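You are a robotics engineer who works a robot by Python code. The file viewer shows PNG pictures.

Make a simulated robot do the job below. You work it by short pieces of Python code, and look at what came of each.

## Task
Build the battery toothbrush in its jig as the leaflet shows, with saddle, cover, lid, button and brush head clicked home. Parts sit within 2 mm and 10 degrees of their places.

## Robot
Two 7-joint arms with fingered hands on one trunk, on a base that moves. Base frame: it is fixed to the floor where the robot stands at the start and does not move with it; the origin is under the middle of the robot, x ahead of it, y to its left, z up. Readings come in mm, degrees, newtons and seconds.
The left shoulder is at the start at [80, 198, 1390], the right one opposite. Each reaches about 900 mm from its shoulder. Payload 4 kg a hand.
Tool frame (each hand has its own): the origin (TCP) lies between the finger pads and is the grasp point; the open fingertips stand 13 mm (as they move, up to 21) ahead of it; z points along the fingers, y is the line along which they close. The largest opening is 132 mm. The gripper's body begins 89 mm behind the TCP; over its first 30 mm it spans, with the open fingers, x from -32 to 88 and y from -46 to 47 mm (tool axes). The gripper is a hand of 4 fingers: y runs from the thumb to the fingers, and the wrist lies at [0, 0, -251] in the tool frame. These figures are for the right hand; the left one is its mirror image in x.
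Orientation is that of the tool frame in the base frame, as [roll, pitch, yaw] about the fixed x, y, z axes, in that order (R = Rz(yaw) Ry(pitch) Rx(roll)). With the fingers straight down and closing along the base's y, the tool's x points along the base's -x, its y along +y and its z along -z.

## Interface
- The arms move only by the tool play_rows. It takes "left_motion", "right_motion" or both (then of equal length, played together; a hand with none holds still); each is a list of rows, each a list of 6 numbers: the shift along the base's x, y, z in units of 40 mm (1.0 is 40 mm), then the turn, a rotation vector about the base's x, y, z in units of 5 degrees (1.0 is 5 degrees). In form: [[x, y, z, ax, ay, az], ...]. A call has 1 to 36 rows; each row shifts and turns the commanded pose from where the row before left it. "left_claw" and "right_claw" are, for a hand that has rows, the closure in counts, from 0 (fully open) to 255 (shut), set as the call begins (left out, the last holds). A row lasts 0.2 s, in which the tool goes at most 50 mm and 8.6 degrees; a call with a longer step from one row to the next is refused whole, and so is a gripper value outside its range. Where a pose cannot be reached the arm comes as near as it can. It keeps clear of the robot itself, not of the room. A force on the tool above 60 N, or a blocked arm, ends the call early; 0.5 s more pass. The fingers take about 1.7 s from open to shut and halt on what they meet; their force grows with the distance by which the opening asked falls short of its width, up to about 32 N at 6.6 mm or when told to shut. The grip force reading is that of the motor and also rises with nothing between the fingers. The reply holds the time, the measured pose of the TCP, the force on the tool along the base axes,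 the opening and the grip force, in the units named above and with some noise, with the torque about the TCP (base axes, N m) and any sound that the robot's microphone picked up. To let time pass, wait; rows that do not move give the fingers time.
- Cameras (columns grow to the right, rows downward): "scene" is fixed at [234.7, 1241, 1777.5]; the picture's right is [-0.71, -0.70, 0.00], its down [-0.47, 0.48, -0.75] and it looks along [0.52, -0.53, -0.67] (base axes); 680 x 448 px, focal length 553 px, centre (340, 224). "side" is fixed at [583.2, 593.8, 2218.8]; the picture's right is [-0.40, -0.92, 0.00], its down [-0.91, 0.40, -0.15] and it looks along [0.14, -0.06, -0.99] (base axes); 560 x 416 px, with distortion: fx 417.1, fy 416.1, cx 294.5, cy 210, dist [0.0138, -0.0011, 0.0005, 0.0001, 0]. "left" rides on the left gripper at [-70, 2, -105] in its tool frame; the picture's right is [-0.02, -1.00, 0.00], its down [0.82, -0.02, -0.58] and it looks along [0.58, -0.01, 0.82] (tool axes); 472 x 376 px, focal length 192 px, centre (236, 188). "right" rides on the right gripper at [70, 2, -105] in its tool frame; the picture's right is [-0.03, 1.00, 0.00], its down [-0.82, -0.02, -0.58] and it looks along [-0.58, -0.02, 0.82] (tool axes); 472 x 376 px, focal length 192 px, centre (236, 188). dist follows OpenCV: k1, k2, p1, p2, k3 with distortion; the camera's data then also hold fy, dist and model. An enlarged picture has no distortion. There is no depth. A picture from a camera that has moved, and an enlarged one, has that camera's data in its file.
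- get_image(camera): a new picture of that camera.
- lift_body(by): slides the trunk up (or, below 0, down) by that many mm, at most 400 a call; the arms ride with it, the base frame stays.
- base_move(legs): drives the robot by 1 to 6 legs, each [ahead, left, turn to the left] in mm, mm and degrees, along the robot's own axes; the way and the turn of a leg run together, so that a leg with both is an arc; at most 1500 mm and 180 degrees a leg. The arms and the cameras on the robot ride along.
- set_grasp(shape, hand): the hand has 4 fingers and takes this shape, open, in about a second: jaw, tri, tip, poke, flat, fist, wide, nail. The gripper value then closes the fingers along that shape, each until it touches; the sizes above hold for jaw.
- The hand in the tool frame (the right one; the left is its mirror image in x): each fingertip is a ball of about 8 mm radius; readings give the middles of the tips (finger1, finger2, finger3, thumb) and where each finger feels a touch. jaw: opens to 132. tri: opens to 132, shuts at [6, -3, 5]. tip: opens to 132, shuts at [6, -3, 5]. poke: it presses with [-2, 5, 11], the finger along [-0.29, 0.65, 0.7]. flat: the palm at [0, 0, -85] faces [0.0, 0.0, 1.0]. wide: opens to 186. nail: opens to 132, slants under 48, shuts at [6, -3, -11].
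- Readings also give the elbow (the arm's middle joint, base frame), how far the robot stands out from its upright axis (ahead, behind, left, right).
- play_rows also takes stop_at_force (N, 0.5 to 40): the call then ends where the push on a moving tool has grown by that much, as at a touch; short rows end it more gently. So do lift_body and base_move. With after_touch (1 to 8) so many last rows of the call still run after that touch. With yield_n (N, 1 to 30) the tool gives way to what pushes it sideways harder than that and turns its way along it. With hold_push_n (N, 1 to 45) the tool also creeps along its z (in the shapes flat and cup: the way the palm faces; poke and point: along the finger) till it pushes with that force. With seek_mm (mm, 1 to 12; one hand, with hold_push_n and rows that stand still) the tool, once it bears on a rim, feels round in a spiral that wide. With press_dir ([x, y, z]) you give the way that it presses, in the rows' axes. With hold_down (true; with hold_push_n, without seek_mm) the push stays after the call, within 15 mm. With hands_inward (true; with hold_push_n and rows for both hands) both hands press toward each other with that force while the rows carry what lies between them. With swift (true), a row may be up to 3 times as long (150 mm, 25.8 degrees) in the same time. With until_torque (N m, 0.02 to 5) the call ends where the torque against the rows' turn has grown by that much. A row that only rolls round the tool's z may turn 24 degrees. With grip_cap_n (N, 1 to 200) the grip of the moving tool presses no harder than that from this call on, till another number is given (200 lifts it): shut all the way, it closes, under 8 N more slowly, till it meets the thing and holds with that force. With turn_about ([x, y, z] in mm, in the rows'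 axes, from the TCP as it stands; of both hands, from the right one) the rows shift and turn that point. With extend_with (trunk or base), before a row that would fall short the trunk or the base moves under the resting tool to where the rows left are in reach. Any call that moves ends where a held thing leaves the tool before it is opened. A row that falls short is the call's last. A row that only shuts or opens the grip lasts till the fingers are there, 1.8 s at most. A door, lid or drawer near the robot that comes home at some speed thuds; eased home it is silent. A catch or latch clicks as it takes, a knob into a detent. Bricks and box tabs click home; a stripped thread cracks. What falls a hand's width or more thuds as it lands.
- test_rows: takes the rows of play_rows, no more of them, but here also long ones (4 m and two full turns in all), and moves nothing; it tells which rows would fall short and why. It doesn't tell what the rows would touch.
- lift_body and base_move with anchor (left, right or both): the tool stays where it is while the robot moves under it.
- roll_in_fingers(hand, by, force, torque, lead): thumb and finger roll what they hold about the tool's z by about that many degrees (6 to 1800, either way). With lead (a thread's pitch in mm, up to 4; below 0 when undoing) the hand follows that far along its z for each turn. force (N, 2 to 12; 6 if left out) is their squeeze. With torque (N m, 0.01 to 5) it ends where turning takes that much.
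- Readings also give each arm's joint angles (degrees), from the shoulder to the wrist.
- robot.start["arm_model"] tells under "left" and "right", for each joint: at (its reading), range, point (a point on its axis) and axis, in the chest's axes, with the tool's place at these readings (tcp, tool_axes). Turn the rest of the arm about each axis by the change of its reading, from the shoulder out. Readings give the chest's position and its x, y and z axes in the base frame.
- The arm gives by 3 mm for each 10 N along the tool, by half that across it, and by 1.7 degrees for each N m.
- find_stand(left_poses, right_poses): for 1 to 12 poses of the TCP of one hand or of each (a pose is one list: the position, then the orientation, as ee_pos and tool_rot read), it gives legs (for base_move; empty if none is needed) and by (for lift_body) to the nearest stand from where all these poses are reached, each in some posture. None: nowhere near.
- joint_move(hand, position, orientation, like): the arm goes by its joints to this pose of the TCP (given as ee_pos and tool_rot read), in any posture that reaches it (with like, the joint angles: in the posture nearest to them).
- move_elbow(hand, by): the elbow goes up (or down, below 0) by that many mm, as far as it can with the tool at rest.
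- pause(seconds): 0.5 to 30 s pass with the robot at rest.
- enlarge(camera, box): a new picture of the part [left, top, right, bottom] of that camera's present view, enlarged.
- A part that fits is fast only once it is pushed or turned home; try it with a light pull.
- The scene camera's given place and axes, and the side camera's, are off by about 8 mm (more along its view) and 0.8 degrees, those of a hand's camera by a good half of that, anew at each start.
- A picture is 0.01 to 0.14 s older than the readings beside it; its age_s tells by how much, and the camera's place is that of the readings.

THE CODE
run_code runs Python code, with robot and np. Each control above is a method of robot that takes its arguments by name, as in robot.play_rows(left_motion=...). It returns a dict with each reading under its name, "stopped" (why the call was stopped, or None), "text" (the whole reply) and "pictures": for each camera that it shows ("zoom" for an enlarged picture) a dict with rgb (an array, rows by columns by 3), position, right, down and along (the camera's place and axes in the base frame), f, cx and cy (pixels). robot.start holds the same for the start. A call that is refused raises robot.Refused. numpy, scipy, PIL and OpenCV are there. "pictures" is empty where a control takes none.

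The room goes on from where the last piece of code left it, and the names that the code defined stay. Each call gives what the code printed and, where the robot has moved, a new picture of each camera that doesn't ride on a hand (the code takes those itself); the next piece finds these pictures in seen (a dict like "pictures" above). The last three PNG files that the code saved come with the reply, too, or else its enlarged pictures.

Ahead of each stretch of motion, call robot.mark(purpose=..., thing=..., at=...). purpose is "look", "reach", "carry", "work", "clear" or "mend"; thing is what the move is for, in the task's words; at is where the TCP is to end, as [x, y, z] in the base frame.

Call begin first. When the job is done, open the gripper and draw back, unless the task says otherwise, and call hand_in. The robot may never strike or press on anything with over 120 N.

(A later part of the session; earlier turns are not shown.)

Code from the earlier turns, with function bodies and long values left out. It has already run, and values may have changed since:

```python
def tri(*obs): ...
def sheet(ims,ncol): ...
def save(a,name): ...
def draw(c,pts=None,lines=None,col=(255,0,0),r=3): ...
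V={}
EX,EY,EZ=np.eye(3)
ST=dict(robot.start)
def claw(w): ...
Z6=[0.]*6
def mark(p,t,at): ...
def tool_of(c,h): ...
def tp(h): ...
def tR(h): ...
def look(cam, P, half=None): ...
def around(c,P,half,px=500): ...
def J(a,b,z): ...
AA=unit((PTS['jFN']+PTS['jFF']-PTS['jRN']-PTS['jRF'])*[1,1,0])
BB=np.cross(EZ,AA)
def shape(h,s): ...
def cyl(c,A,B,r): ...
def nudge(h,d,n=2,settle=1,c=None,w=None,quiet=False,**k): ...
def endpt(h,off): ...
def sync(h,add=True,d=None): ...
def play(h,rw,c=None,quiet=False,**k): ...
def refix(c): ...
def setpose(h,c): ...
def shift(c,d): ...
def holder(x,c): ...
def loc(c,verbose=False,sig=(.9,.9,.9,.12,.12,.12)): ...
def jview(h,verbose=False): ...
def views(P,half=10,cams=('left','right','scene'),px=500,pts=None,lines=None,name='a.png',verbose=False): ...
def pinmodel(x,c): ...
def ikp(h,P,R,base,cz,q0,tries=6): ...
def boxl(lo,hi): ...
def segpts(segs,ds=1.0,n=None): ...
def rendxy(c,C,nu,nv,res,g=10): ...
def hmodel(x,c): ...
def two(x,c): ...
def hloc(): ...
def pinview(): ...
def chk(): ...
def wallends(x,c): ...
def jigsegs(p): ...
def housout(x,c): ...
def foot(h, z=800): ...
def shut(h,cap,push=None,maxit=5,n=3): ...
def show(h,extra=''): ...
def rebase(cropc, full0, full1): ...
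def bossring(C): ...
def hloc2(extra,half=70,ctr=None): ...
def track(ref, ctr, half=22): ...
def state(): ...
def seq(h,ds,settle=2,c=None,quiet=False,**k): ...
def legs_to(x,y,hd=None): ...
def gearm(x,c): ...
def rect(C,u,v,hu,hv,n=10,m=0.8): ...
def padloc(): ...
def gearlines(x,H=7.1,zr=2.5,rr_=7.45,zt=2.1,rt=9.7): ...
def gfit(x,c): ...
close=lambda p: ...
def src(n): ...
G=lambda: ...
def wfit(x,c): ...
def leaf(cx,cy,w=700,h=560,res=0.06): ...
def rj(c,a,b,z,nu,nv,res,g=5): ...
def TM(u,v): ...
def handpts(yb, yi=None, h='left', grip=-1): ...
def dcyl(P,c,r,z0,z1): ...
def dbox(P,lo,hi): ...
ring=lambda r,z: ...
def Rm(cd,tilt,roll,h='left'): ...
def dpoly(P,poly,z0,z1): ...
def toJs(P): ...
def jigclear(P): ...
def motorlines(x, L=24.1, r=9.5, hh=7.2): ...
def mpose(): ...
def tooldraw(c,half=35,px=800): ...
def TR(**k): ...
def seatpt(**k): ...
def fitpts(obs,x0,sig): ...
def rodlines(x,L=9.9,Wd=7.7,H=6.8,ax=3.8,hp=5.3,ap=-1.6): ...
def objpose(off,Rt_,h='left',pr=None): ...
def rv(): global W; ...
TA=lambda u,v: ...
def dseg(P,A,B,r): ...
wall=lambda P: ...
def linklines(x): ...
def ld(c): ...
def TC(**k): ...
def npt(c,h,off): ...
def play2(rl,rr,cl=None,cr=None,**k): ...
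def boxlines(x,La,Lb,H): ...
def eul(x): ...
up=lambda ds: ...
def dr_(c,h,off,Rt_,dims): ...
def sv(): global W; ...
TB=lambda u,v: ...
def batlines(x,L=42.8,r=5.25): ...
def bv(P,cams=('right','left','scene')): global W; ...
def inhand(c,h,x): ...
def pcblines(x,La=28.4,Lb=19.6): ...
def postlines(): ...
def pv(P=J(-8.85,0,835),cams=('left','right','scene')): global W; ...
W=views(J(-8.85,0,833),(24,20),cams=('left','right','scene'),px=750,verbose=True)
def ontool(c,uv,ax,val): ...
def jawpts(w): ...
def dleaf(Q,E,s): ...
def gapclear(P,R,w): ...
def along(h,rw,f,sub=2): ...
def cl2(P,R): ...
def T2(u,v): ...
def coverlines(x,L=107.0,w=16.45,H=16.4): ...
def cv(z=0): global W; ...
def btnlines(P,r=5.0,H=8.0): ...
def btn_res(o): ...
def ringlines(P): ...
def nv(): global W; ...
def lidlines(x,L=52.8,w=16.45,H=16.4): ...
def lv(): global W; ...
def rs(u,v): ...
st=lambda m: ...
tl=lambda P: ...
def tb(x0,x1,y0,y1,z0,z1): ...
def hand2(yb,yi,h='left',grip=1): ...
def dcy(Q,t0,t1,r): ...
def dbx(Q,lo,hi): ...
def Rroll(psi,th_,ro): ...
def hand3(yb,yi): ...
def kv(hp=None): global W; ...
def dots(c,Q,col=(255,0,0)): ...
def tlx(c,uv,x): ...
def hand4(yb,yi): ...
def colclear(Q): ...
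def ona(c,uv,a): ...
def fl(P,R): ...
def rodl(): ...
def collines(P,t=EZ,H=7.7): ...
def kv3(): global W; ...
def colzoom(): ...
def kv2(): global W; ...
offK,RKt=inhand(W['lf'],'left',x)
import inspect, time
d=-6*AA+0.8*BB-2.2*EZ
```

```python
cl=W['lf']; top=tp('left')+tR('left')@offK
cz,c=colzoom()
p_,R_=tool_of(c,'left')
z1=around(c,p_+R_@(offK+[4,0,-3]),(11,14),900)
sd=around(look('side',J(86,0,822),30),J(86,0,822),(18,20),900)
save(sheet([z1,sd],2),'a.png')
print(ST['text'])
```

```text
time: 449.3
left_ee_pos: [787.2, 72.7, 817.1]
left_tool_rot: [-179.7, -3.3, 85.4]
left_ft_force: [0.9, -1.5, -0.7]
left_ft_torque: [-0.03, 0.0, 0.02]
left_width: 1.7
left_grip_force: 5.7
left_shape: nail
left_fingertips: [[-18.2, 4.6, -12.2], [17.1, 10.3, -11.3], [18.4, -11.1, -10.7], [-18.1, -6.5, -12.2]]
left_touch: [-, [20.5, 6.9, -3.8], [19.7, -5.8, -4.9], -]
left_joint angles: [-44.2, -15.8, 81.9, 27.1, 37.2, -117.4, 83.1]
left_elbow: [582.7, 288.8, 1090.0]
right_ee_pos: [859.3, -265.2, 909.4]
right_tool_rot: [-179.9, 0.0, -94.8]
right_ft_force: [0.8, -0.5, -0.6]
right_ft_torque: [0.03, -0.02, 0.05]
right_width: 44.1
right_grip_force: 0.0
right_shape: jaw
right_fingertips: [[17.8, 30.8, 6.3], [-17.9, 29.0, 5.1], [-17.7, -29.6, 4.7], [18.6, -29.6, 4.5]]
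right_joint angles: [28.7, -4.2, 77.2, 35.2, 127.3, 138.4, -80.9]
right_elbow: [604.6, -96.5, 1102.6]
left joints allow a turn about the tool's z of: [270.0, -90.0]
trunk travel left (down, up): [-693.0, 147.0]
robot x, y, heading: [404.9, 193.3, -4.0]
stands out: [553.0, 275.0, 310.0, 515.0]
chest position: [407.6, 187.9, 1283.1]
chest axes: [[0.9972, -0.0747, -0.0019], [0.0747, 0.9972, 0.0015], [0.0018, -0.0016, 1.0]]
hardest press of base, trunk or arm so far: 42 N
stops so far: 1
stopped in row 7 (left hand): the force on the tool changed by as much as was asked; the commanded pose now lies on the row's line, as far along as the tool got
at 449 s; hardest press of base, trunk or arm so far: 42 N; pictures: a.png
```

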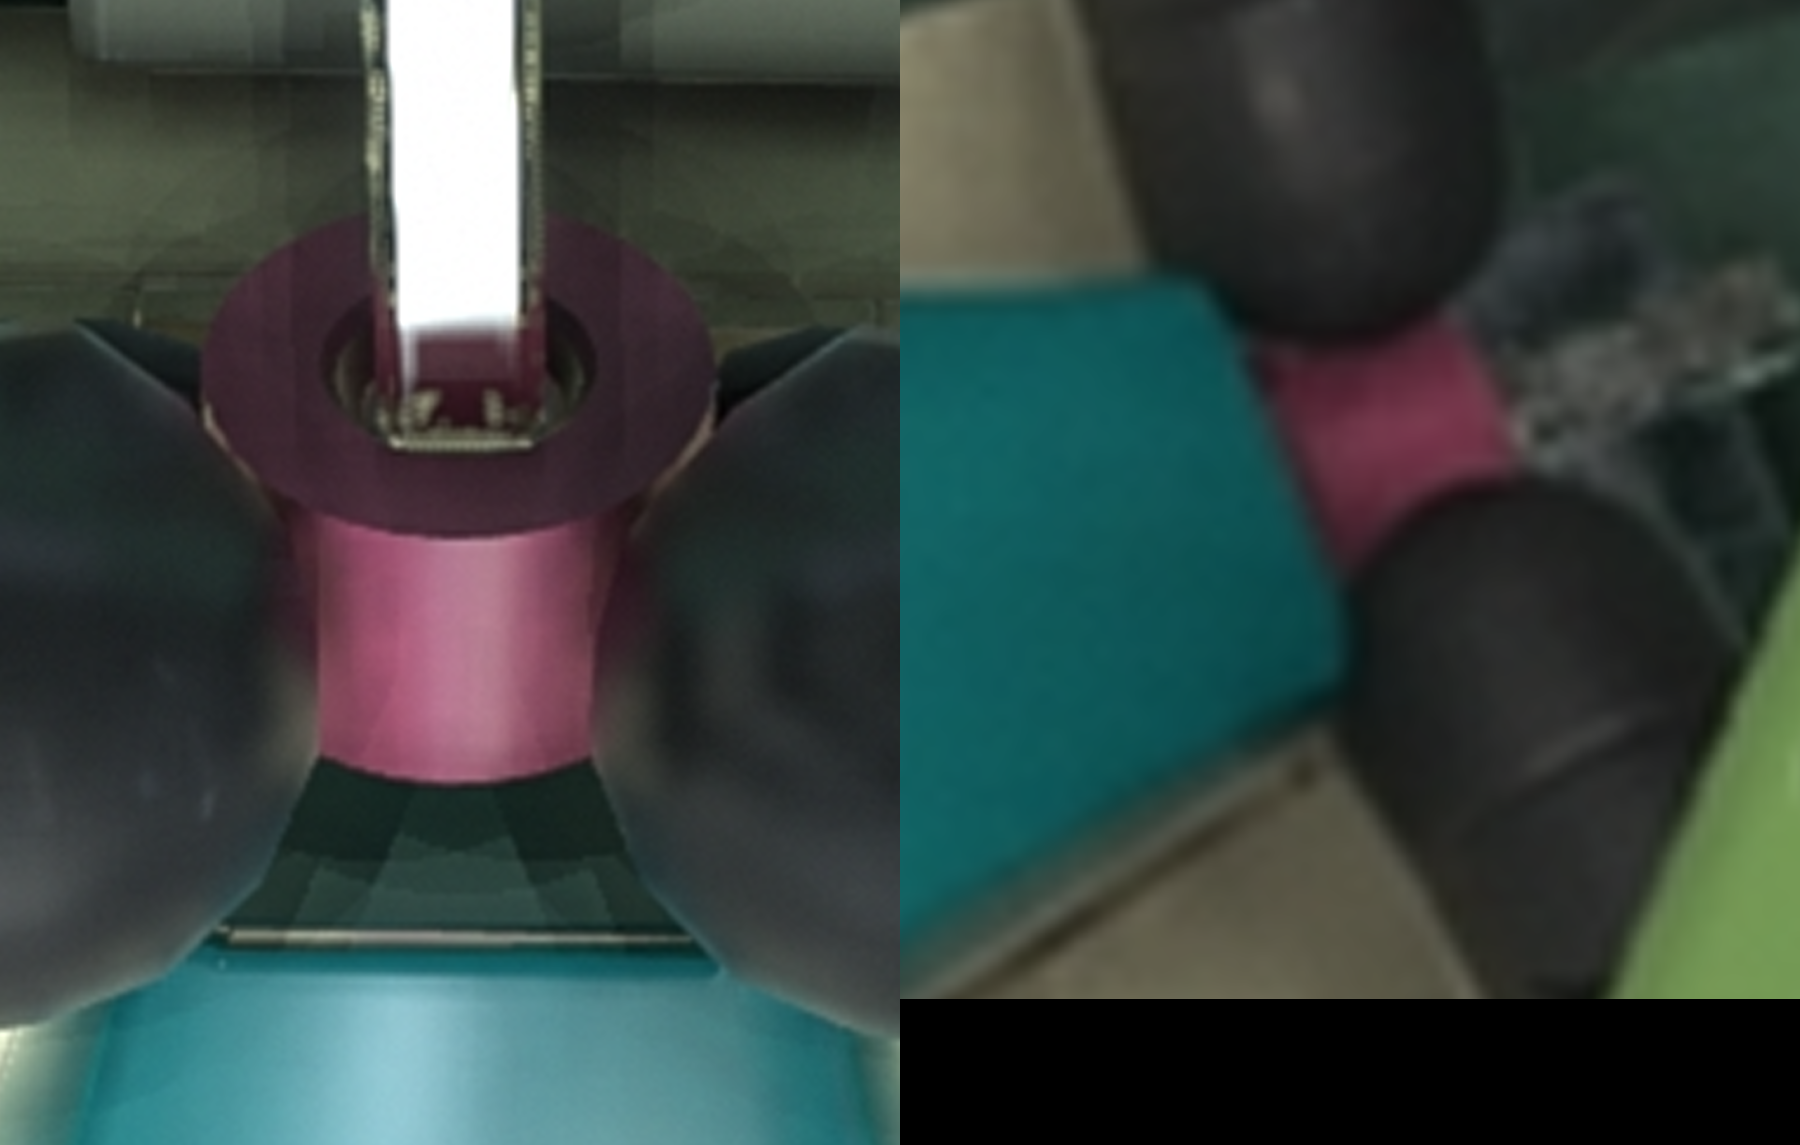

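```python
def nosel(a=82.0,zt=829.7):
    return [[J(a,0.5+s*9,z) for s,z in((1,812.85),(1,zt),(-1,zt),(-1,812.85),(1,812.85))]]
jl=[[J(87,s*b,817.7) for b in (9.5,22)] for s in(1,-1)]+[[J(87,-22,800),J(87,22,800)]]
M=J(86,0,822)
sc=around(look('scene',M,40),M,(32,28),900); sd=around(look('side',M,40),M,(32,28),900)
cl=W['lf']
l1=around(cl,M,(32,28),900)
save(sheet([draw(x,None,nosel()+jl) for x in (sc,sd,l1)]+[l1],2),'a.png')
```

```text
at 449 s; hardest press of base, trunk or arm so far: 42 N; pictures: a.png
```

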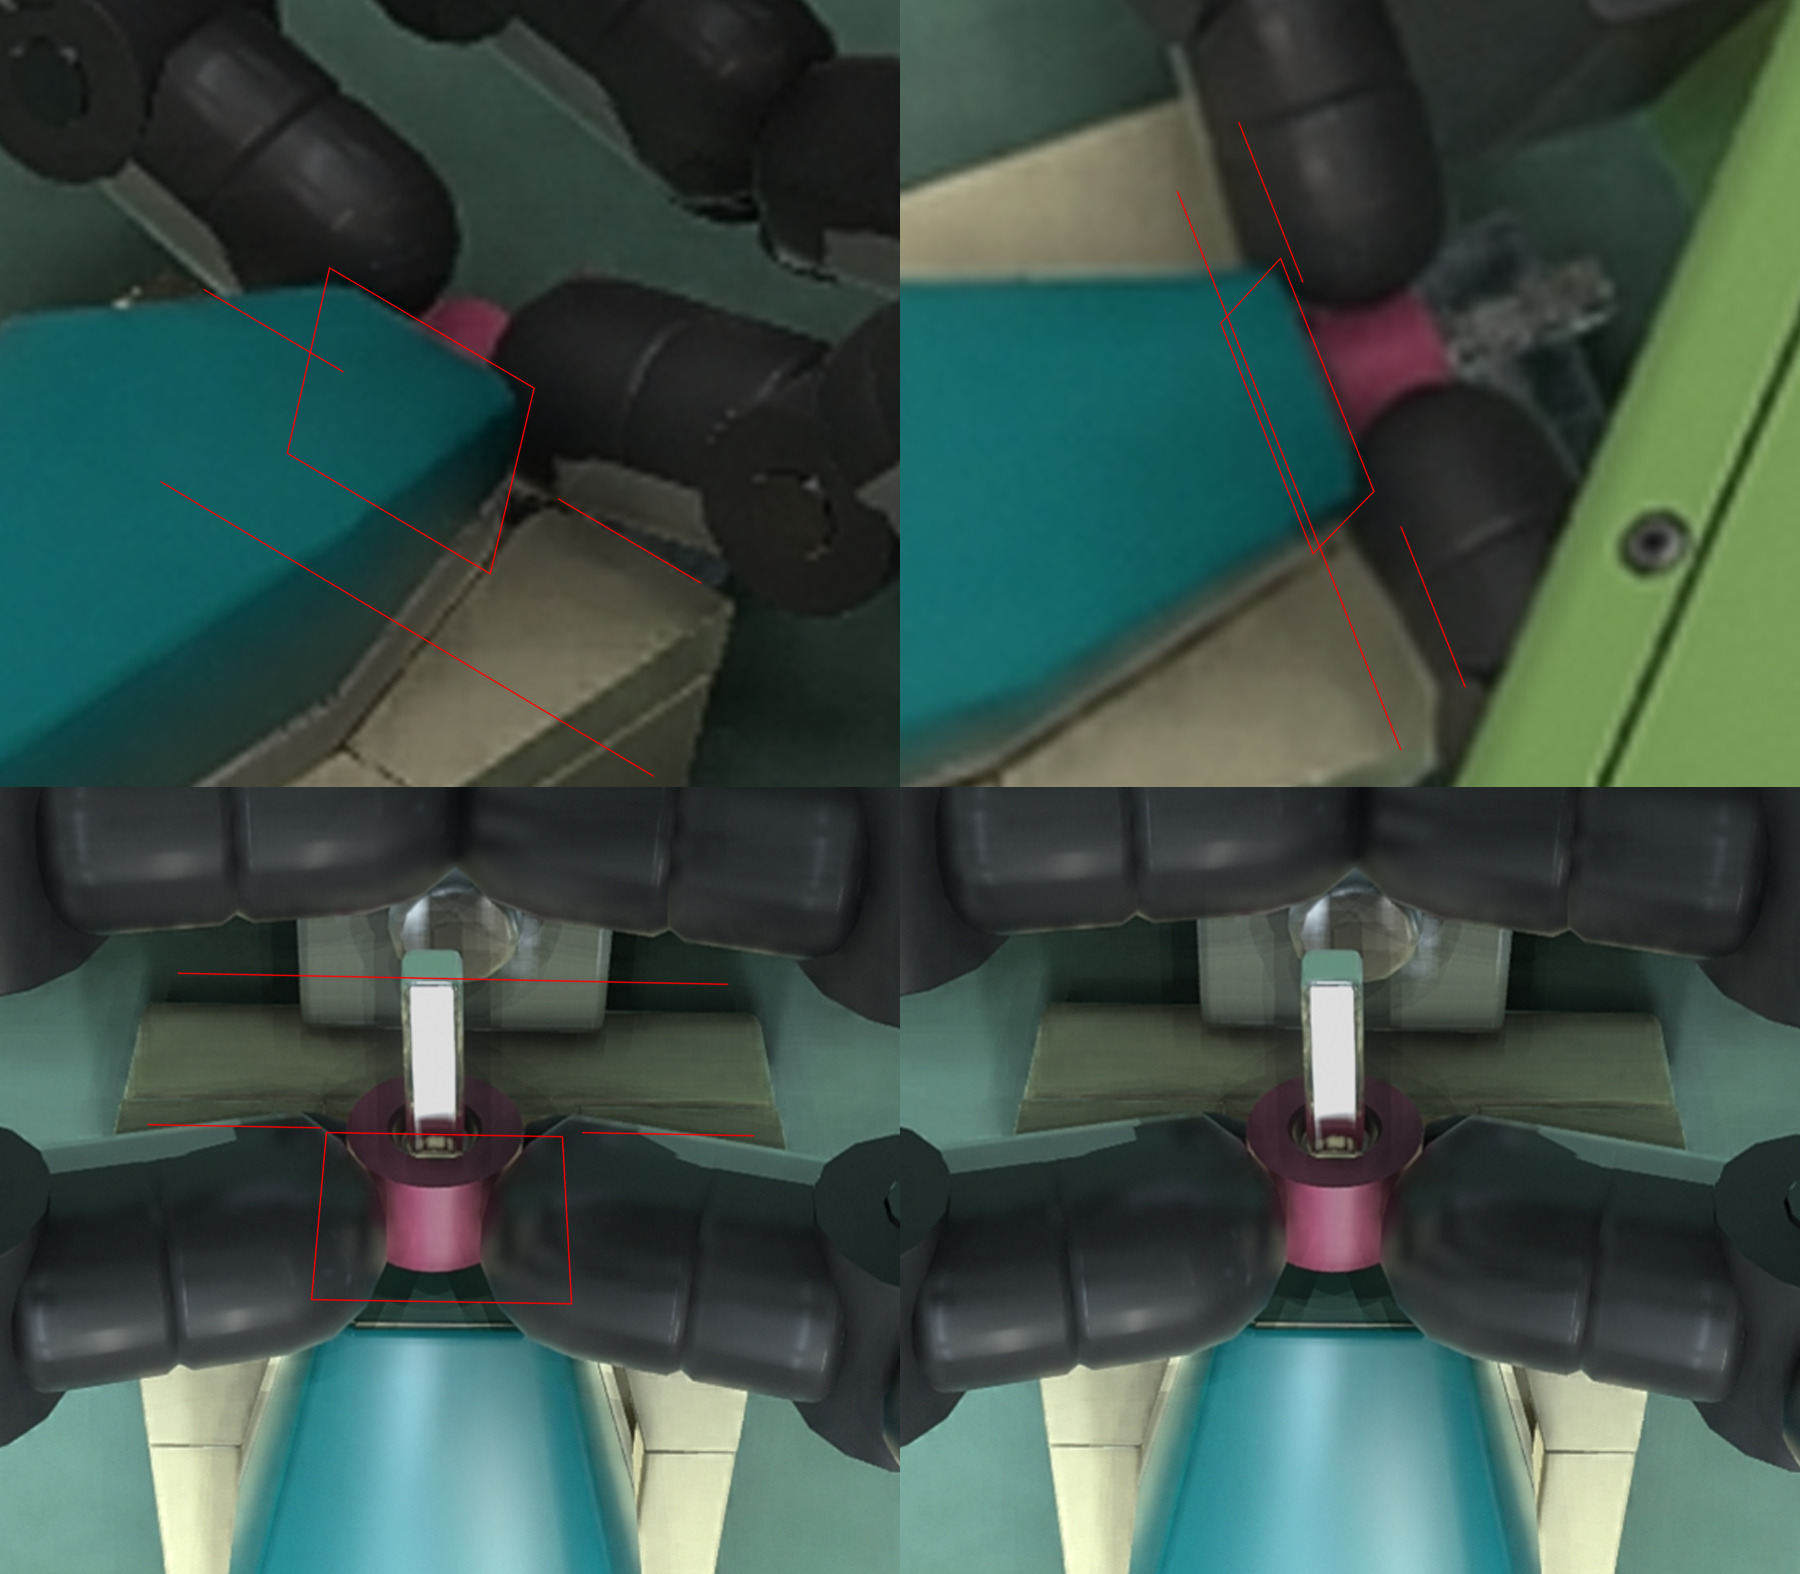

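```python
mark('work','collar',tp('left')+1.2*AA)
seq('left',[0.4*AA,0*AA,0*AA,2.6*AA],settle=1,c=claw(11))
play('left',[Z6]*3,c=255,grip_cap_n=6)
cz,c=colzoom(); p_,R_=tool_of(c,'left')
z1=around(c,p_+R_@(offK+[6,0,-3]),(14,14),900)
sd=around(look('side',J(86,0,822),30),J(86,0,822),(18,18),900)
save(sheet([z1,sd],2),'a.png')
```

```text
l t 451.2 P [787.3   71.19 815.87] rpy [-179.82   -3.25   85.25] F [-0.6, -0.1, -0.4] T [0.04, 0.0, 0.0] w 10.9 g 0.0 stop: None 
l t 452.4 P [787.32  71.07 815.79] rpy [-179.84   -3.22   85.25] F [-0.9, 0.0, 0.7] T [0.03, -0.01, -0.01] w 1.7 g 5.8 stop: None 
   > left_mean force: [-0.2, 0.27, 0.62]
   > left_touch: [-, [19.5, 6.2, -4.2], [19.9, -5.6, -4.6], -]
at 452 s; hardest press of base, trunk or arm so far: 42 N; pictures: scene, side, a.png
```

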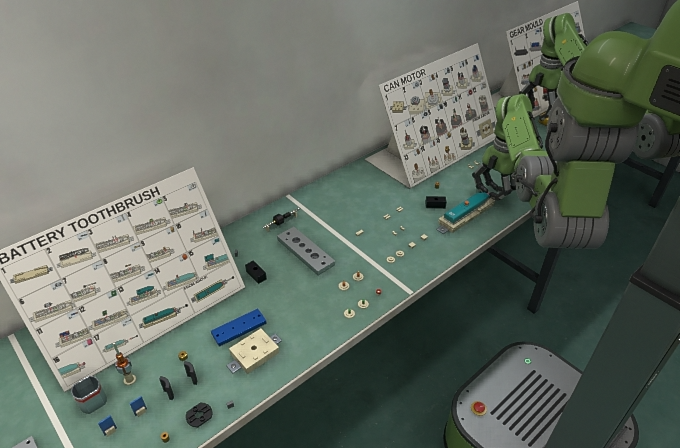

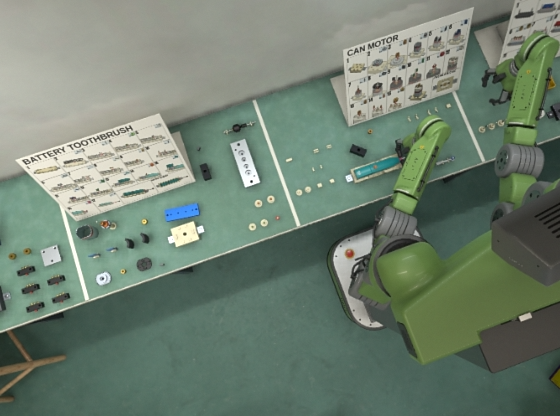

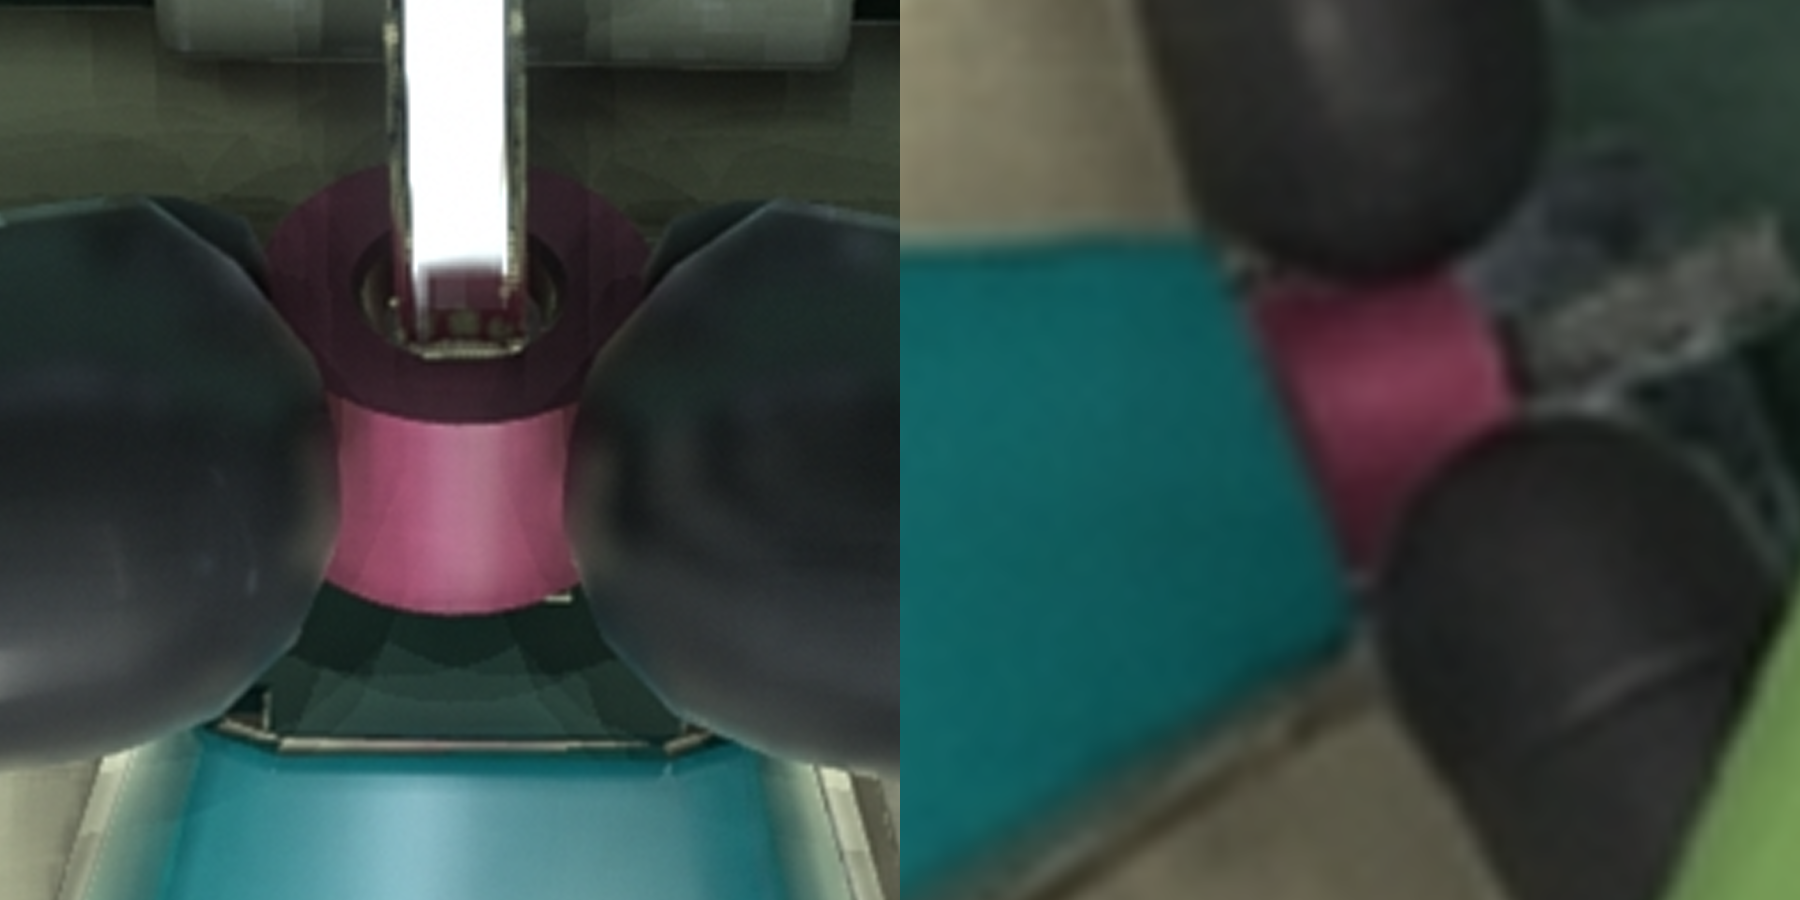

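```python
r=seq('left',[-0.7*AA]*5,settle=1,stop_at_force=2.5)
cz,c=colzoom(); p_,R_=tool_of(c,'left')
z1=around(c,p_+R_@(offK+[6,0,-3]),(14,14),900)
sd=around(look('side',J(86,0,822),30),J(86,0,822),(18,18),900)
save(sheet([z1,sd],2),'a.png')
```

```text
l t 454.3 P [788.29  72.53 816.09] rpy [-179.8    -3.16   85.26] F [-0.2, -0.9, -0.4] T [0.01, 0.02, -0.02] w 1.7 g 5.6 stop: stopped in row 6 (left hand): the force on the tool changed by as much as was asked; the commanded pose now lies on the row's line, as far along as the tool got 
   > left_touch: [-, [19.9, 6.1, -3.8], [20.9, -5.7, -4.5], -]
at 454 s; hardest press of base, trunk or arm so far: 42 N; pictures: scene, side, a.png
```

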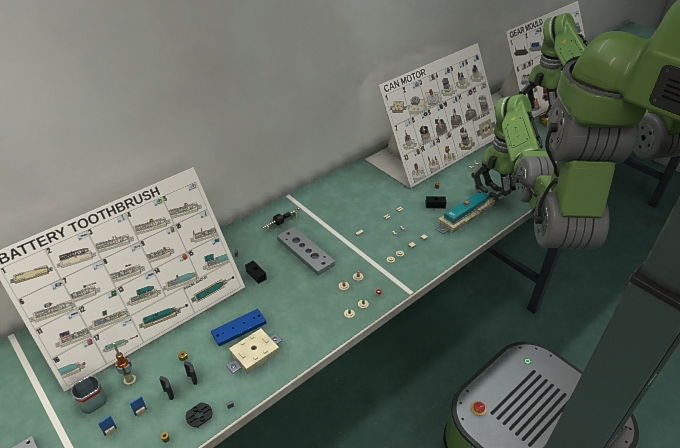

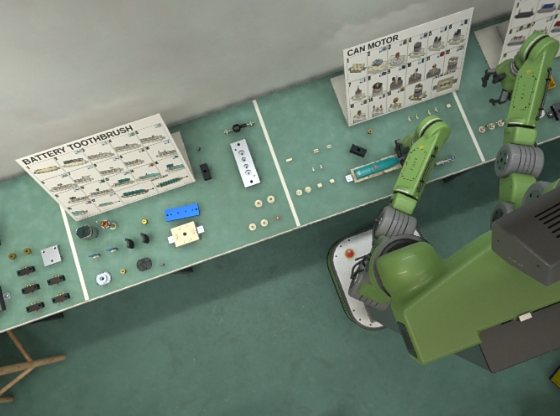

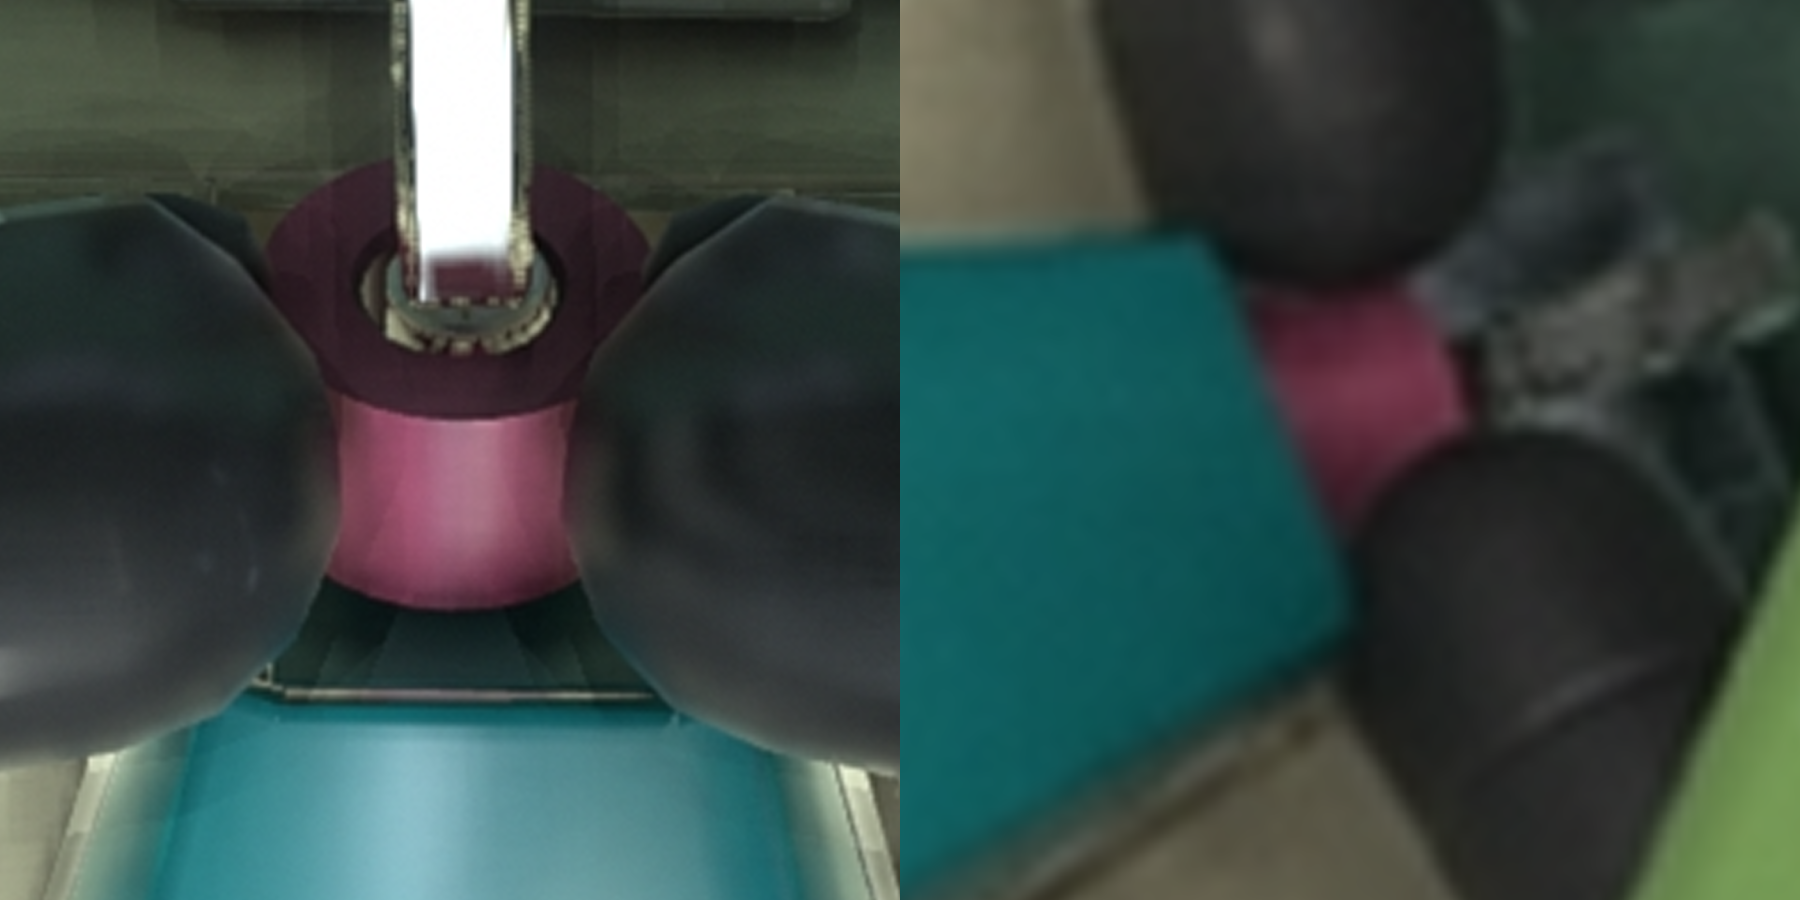

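```python
M=np.array([722,-55,810.])
sc=around(look('scene',M,60),M,(55,45),900); sd=around(look('side',M,60),M,(55,45),900)
print(type(V['Rbh']), V['Rbh'].keys() if isinstance(V['Rbh'],dict) else None)
rb=V['Rbh']; print(rb['rgb'].shape, rb['position'])
rr=look('right',M,60)
save(sheet([sc,sd,around(rb,M,(55,45),900),around(rr,M,(55,45),900)],2),'a.png')
save(sheet([leaf(660,1030,900,600,0.03),leaf(1100,1020,900,600,0.03),leaf(1560,1000,900,600,0.03),leaf(700,920,900,600,0.03)],2),'b.png')
```

```text
<class 'dict'> dict_keys(['position', 'right', 'down', 'along', 'f', 'cx', 'cy', 'age_s', 'rgb', 'pos0', 'R0', 'kind'])
(744, 932, 3) [ 773.33  -54.51 1000.28]
at 454 s; hardest press of base, trunk or arm so far: 42 N; pictures: a.png, b.png
```

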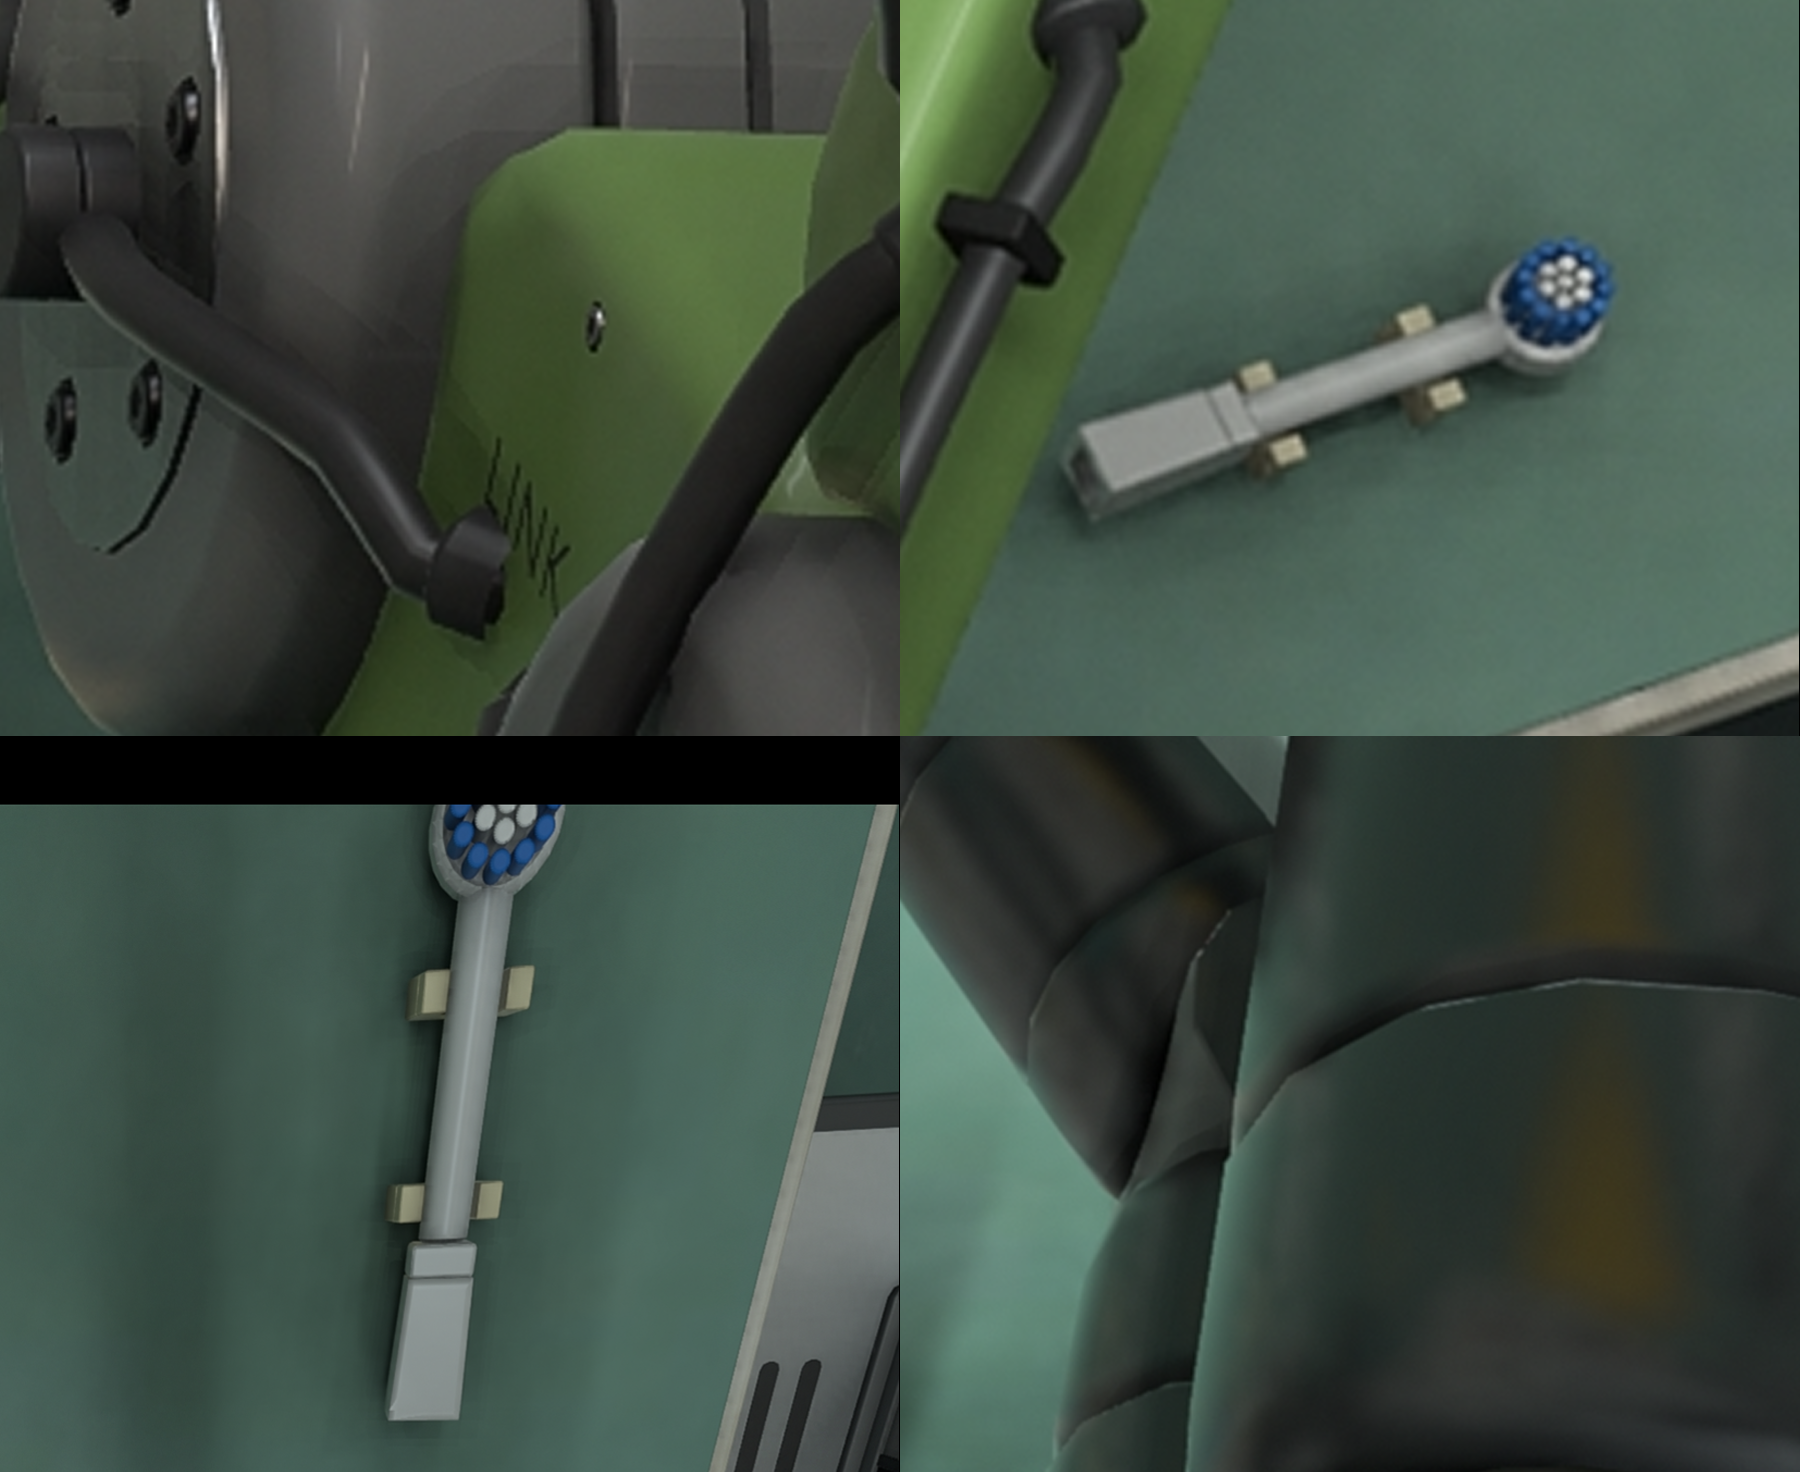

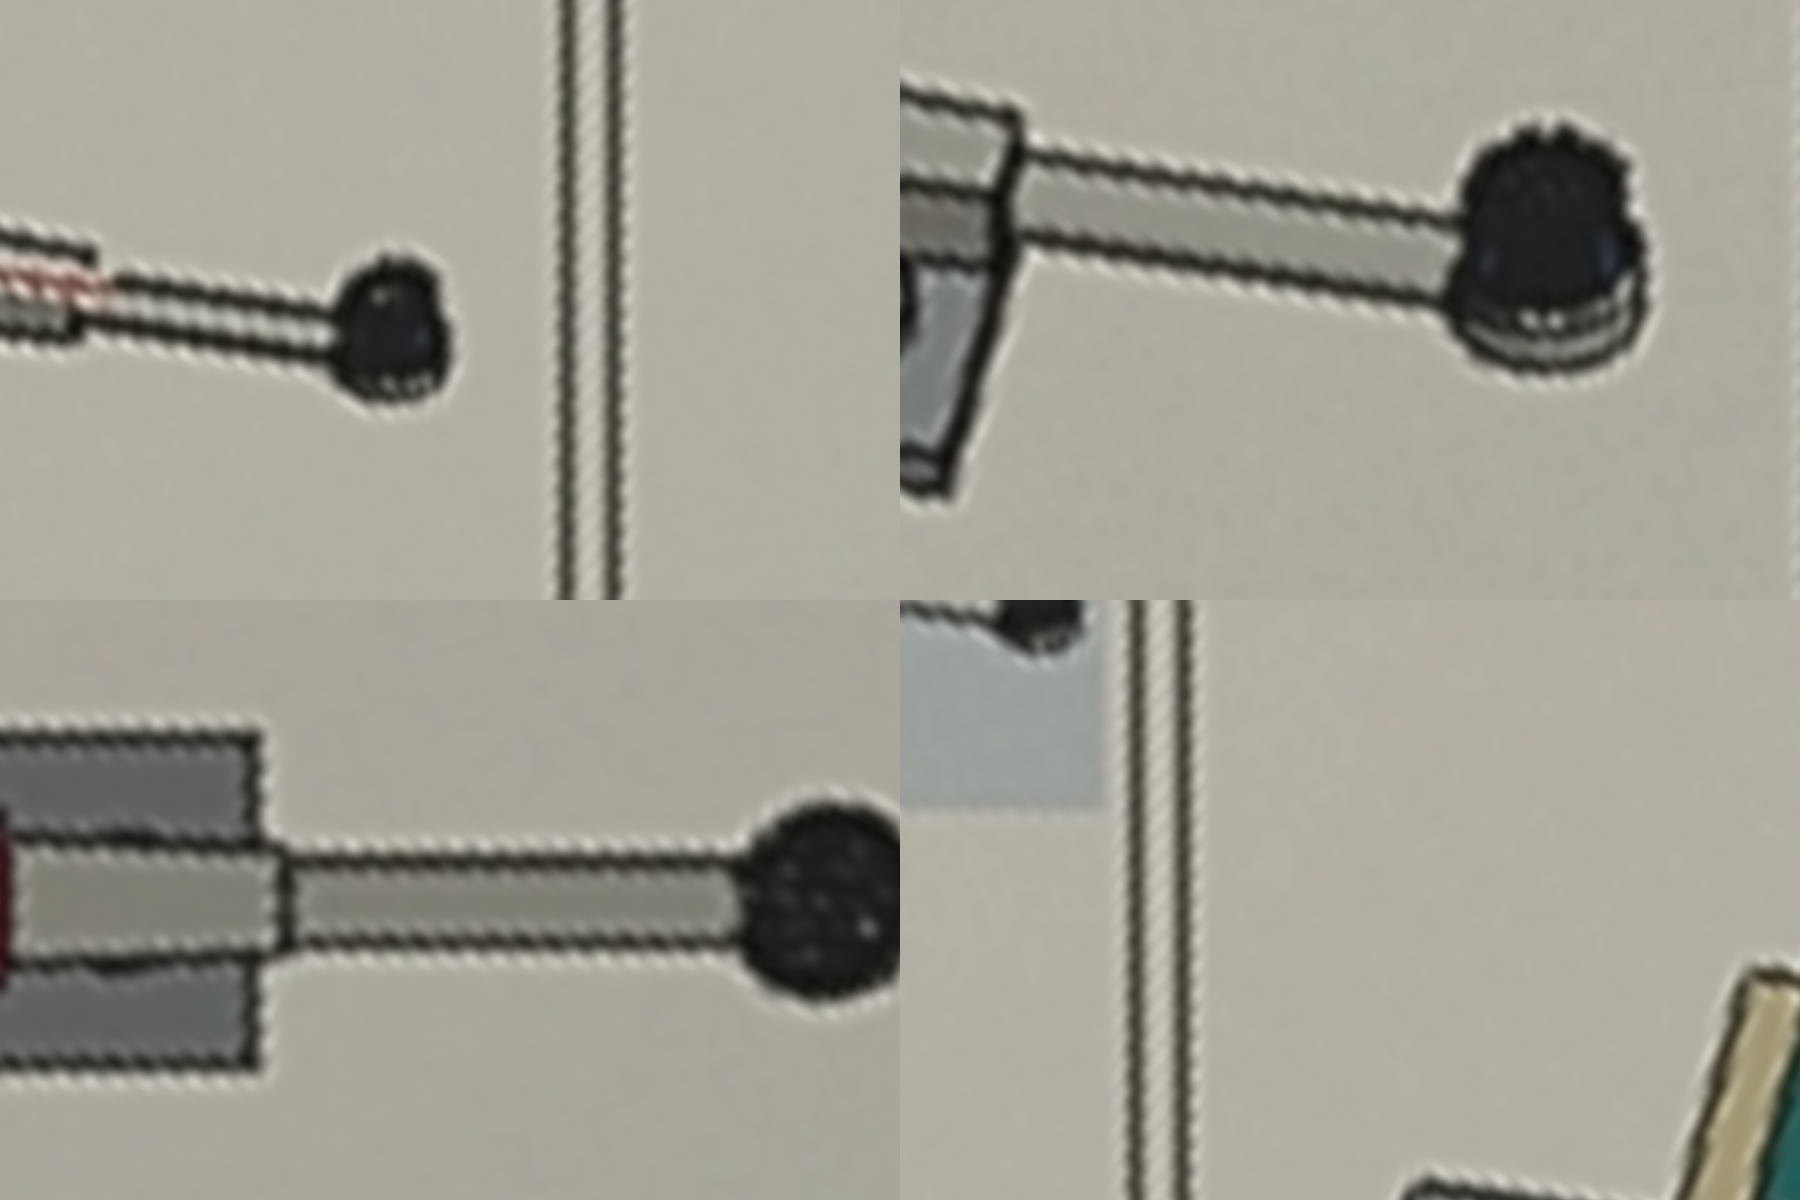

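```python
M=np.array([723,-52,808.])
sdb=look('side',M,45)
B1=around(sdb,M,(40,24),1800)
save(B1['rgb'],'a.png')
B2=around(rb,np.array([723,-45,808.]),(16,34),600)
save(B2['rgb'],'b.png')
print([k for k in V.keys()])
```

```text
['S1', 'S2', 'S3', 'SA', 'C1', 'C2', 'C3', 'CA', 'R1', 'L2', 'R2', 'L3', 'R3', 'L4', 'L5', 'L6', 'L7', 'L8', 'L9', 'tmp', 'L10', 'L11', 'L12', 'R12', 'Sm', 'Cm', 'L13', 'L14', 'R14', 'Sl', 'Cl', 'L15', 'R15', 'L16', 'L17', 'Rcov', 'Rcov0', 'Lcol', 'Rnose', 'Rbh']
at 454 s; hardest press of base, trunk or arm so far: 42 N; pictures: a.png, b.png
```

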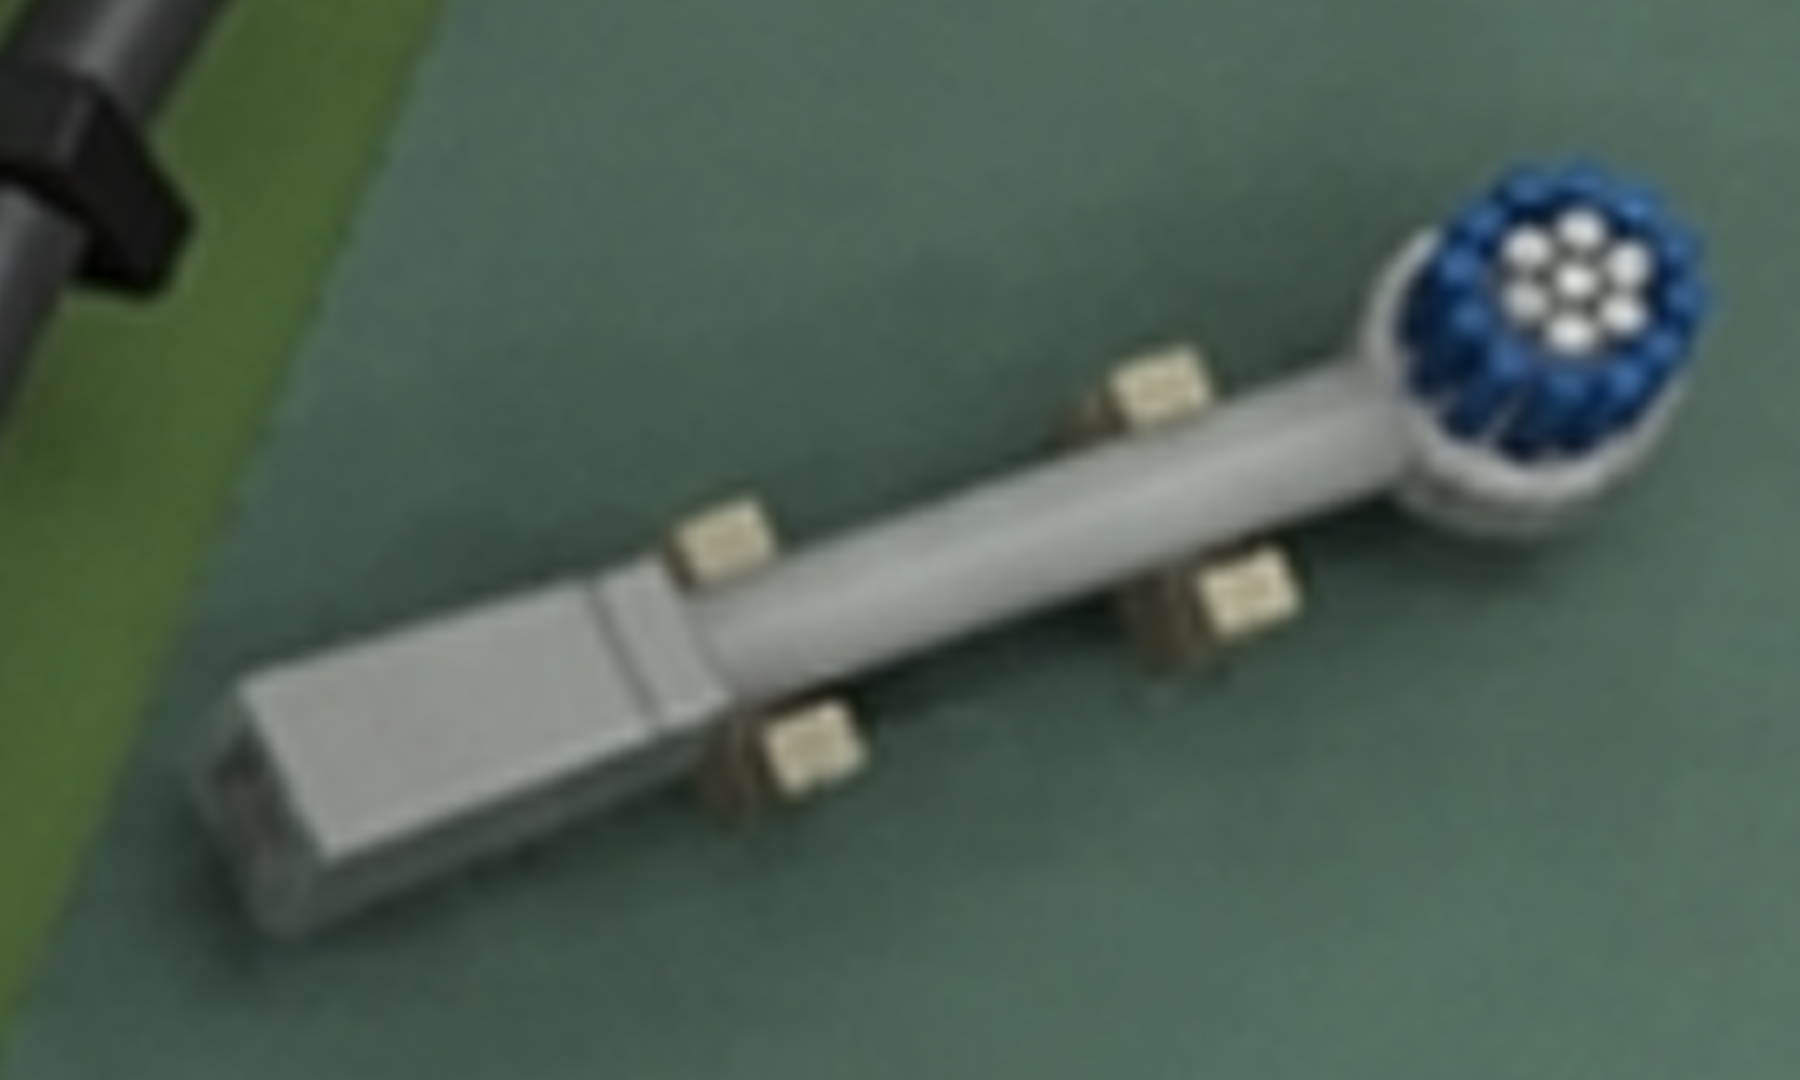

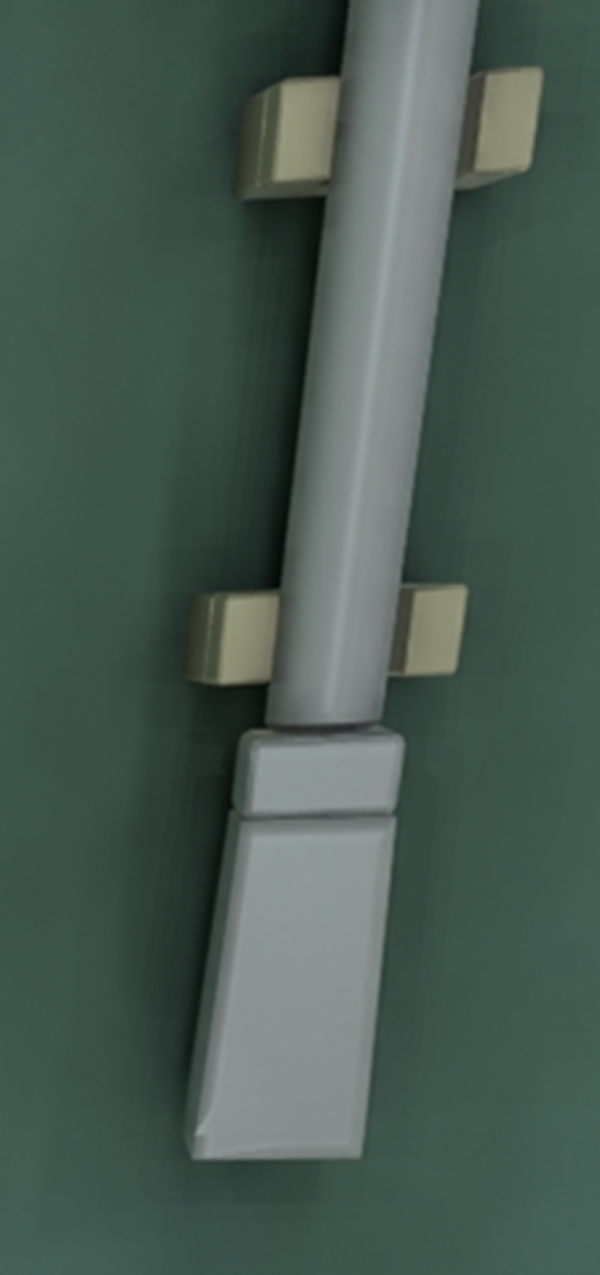

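```python
prs={'so_far':((243,686),(194,1158)),'so_near':((329,860),(362,1157)),'sn_far':((660,560),(247,733)),'sn_near':((730,703),(406,733)),
'f1_far':((722,542),(250,637)),'f1_near':((815,748),(435,630)),'f2_far':((1162,390),(306,130)),'f2_near':((1247,593),(508,119))}
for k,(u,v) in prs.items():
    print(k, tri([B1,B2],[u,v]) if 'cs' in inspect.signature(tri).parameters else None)
```

```text
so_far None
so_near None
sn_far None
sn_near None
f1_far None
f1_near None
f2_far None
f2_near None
at 454 s; hardest press of base, trunk or arm so far: 42 N; pictures: none, as the robot has not moved
```

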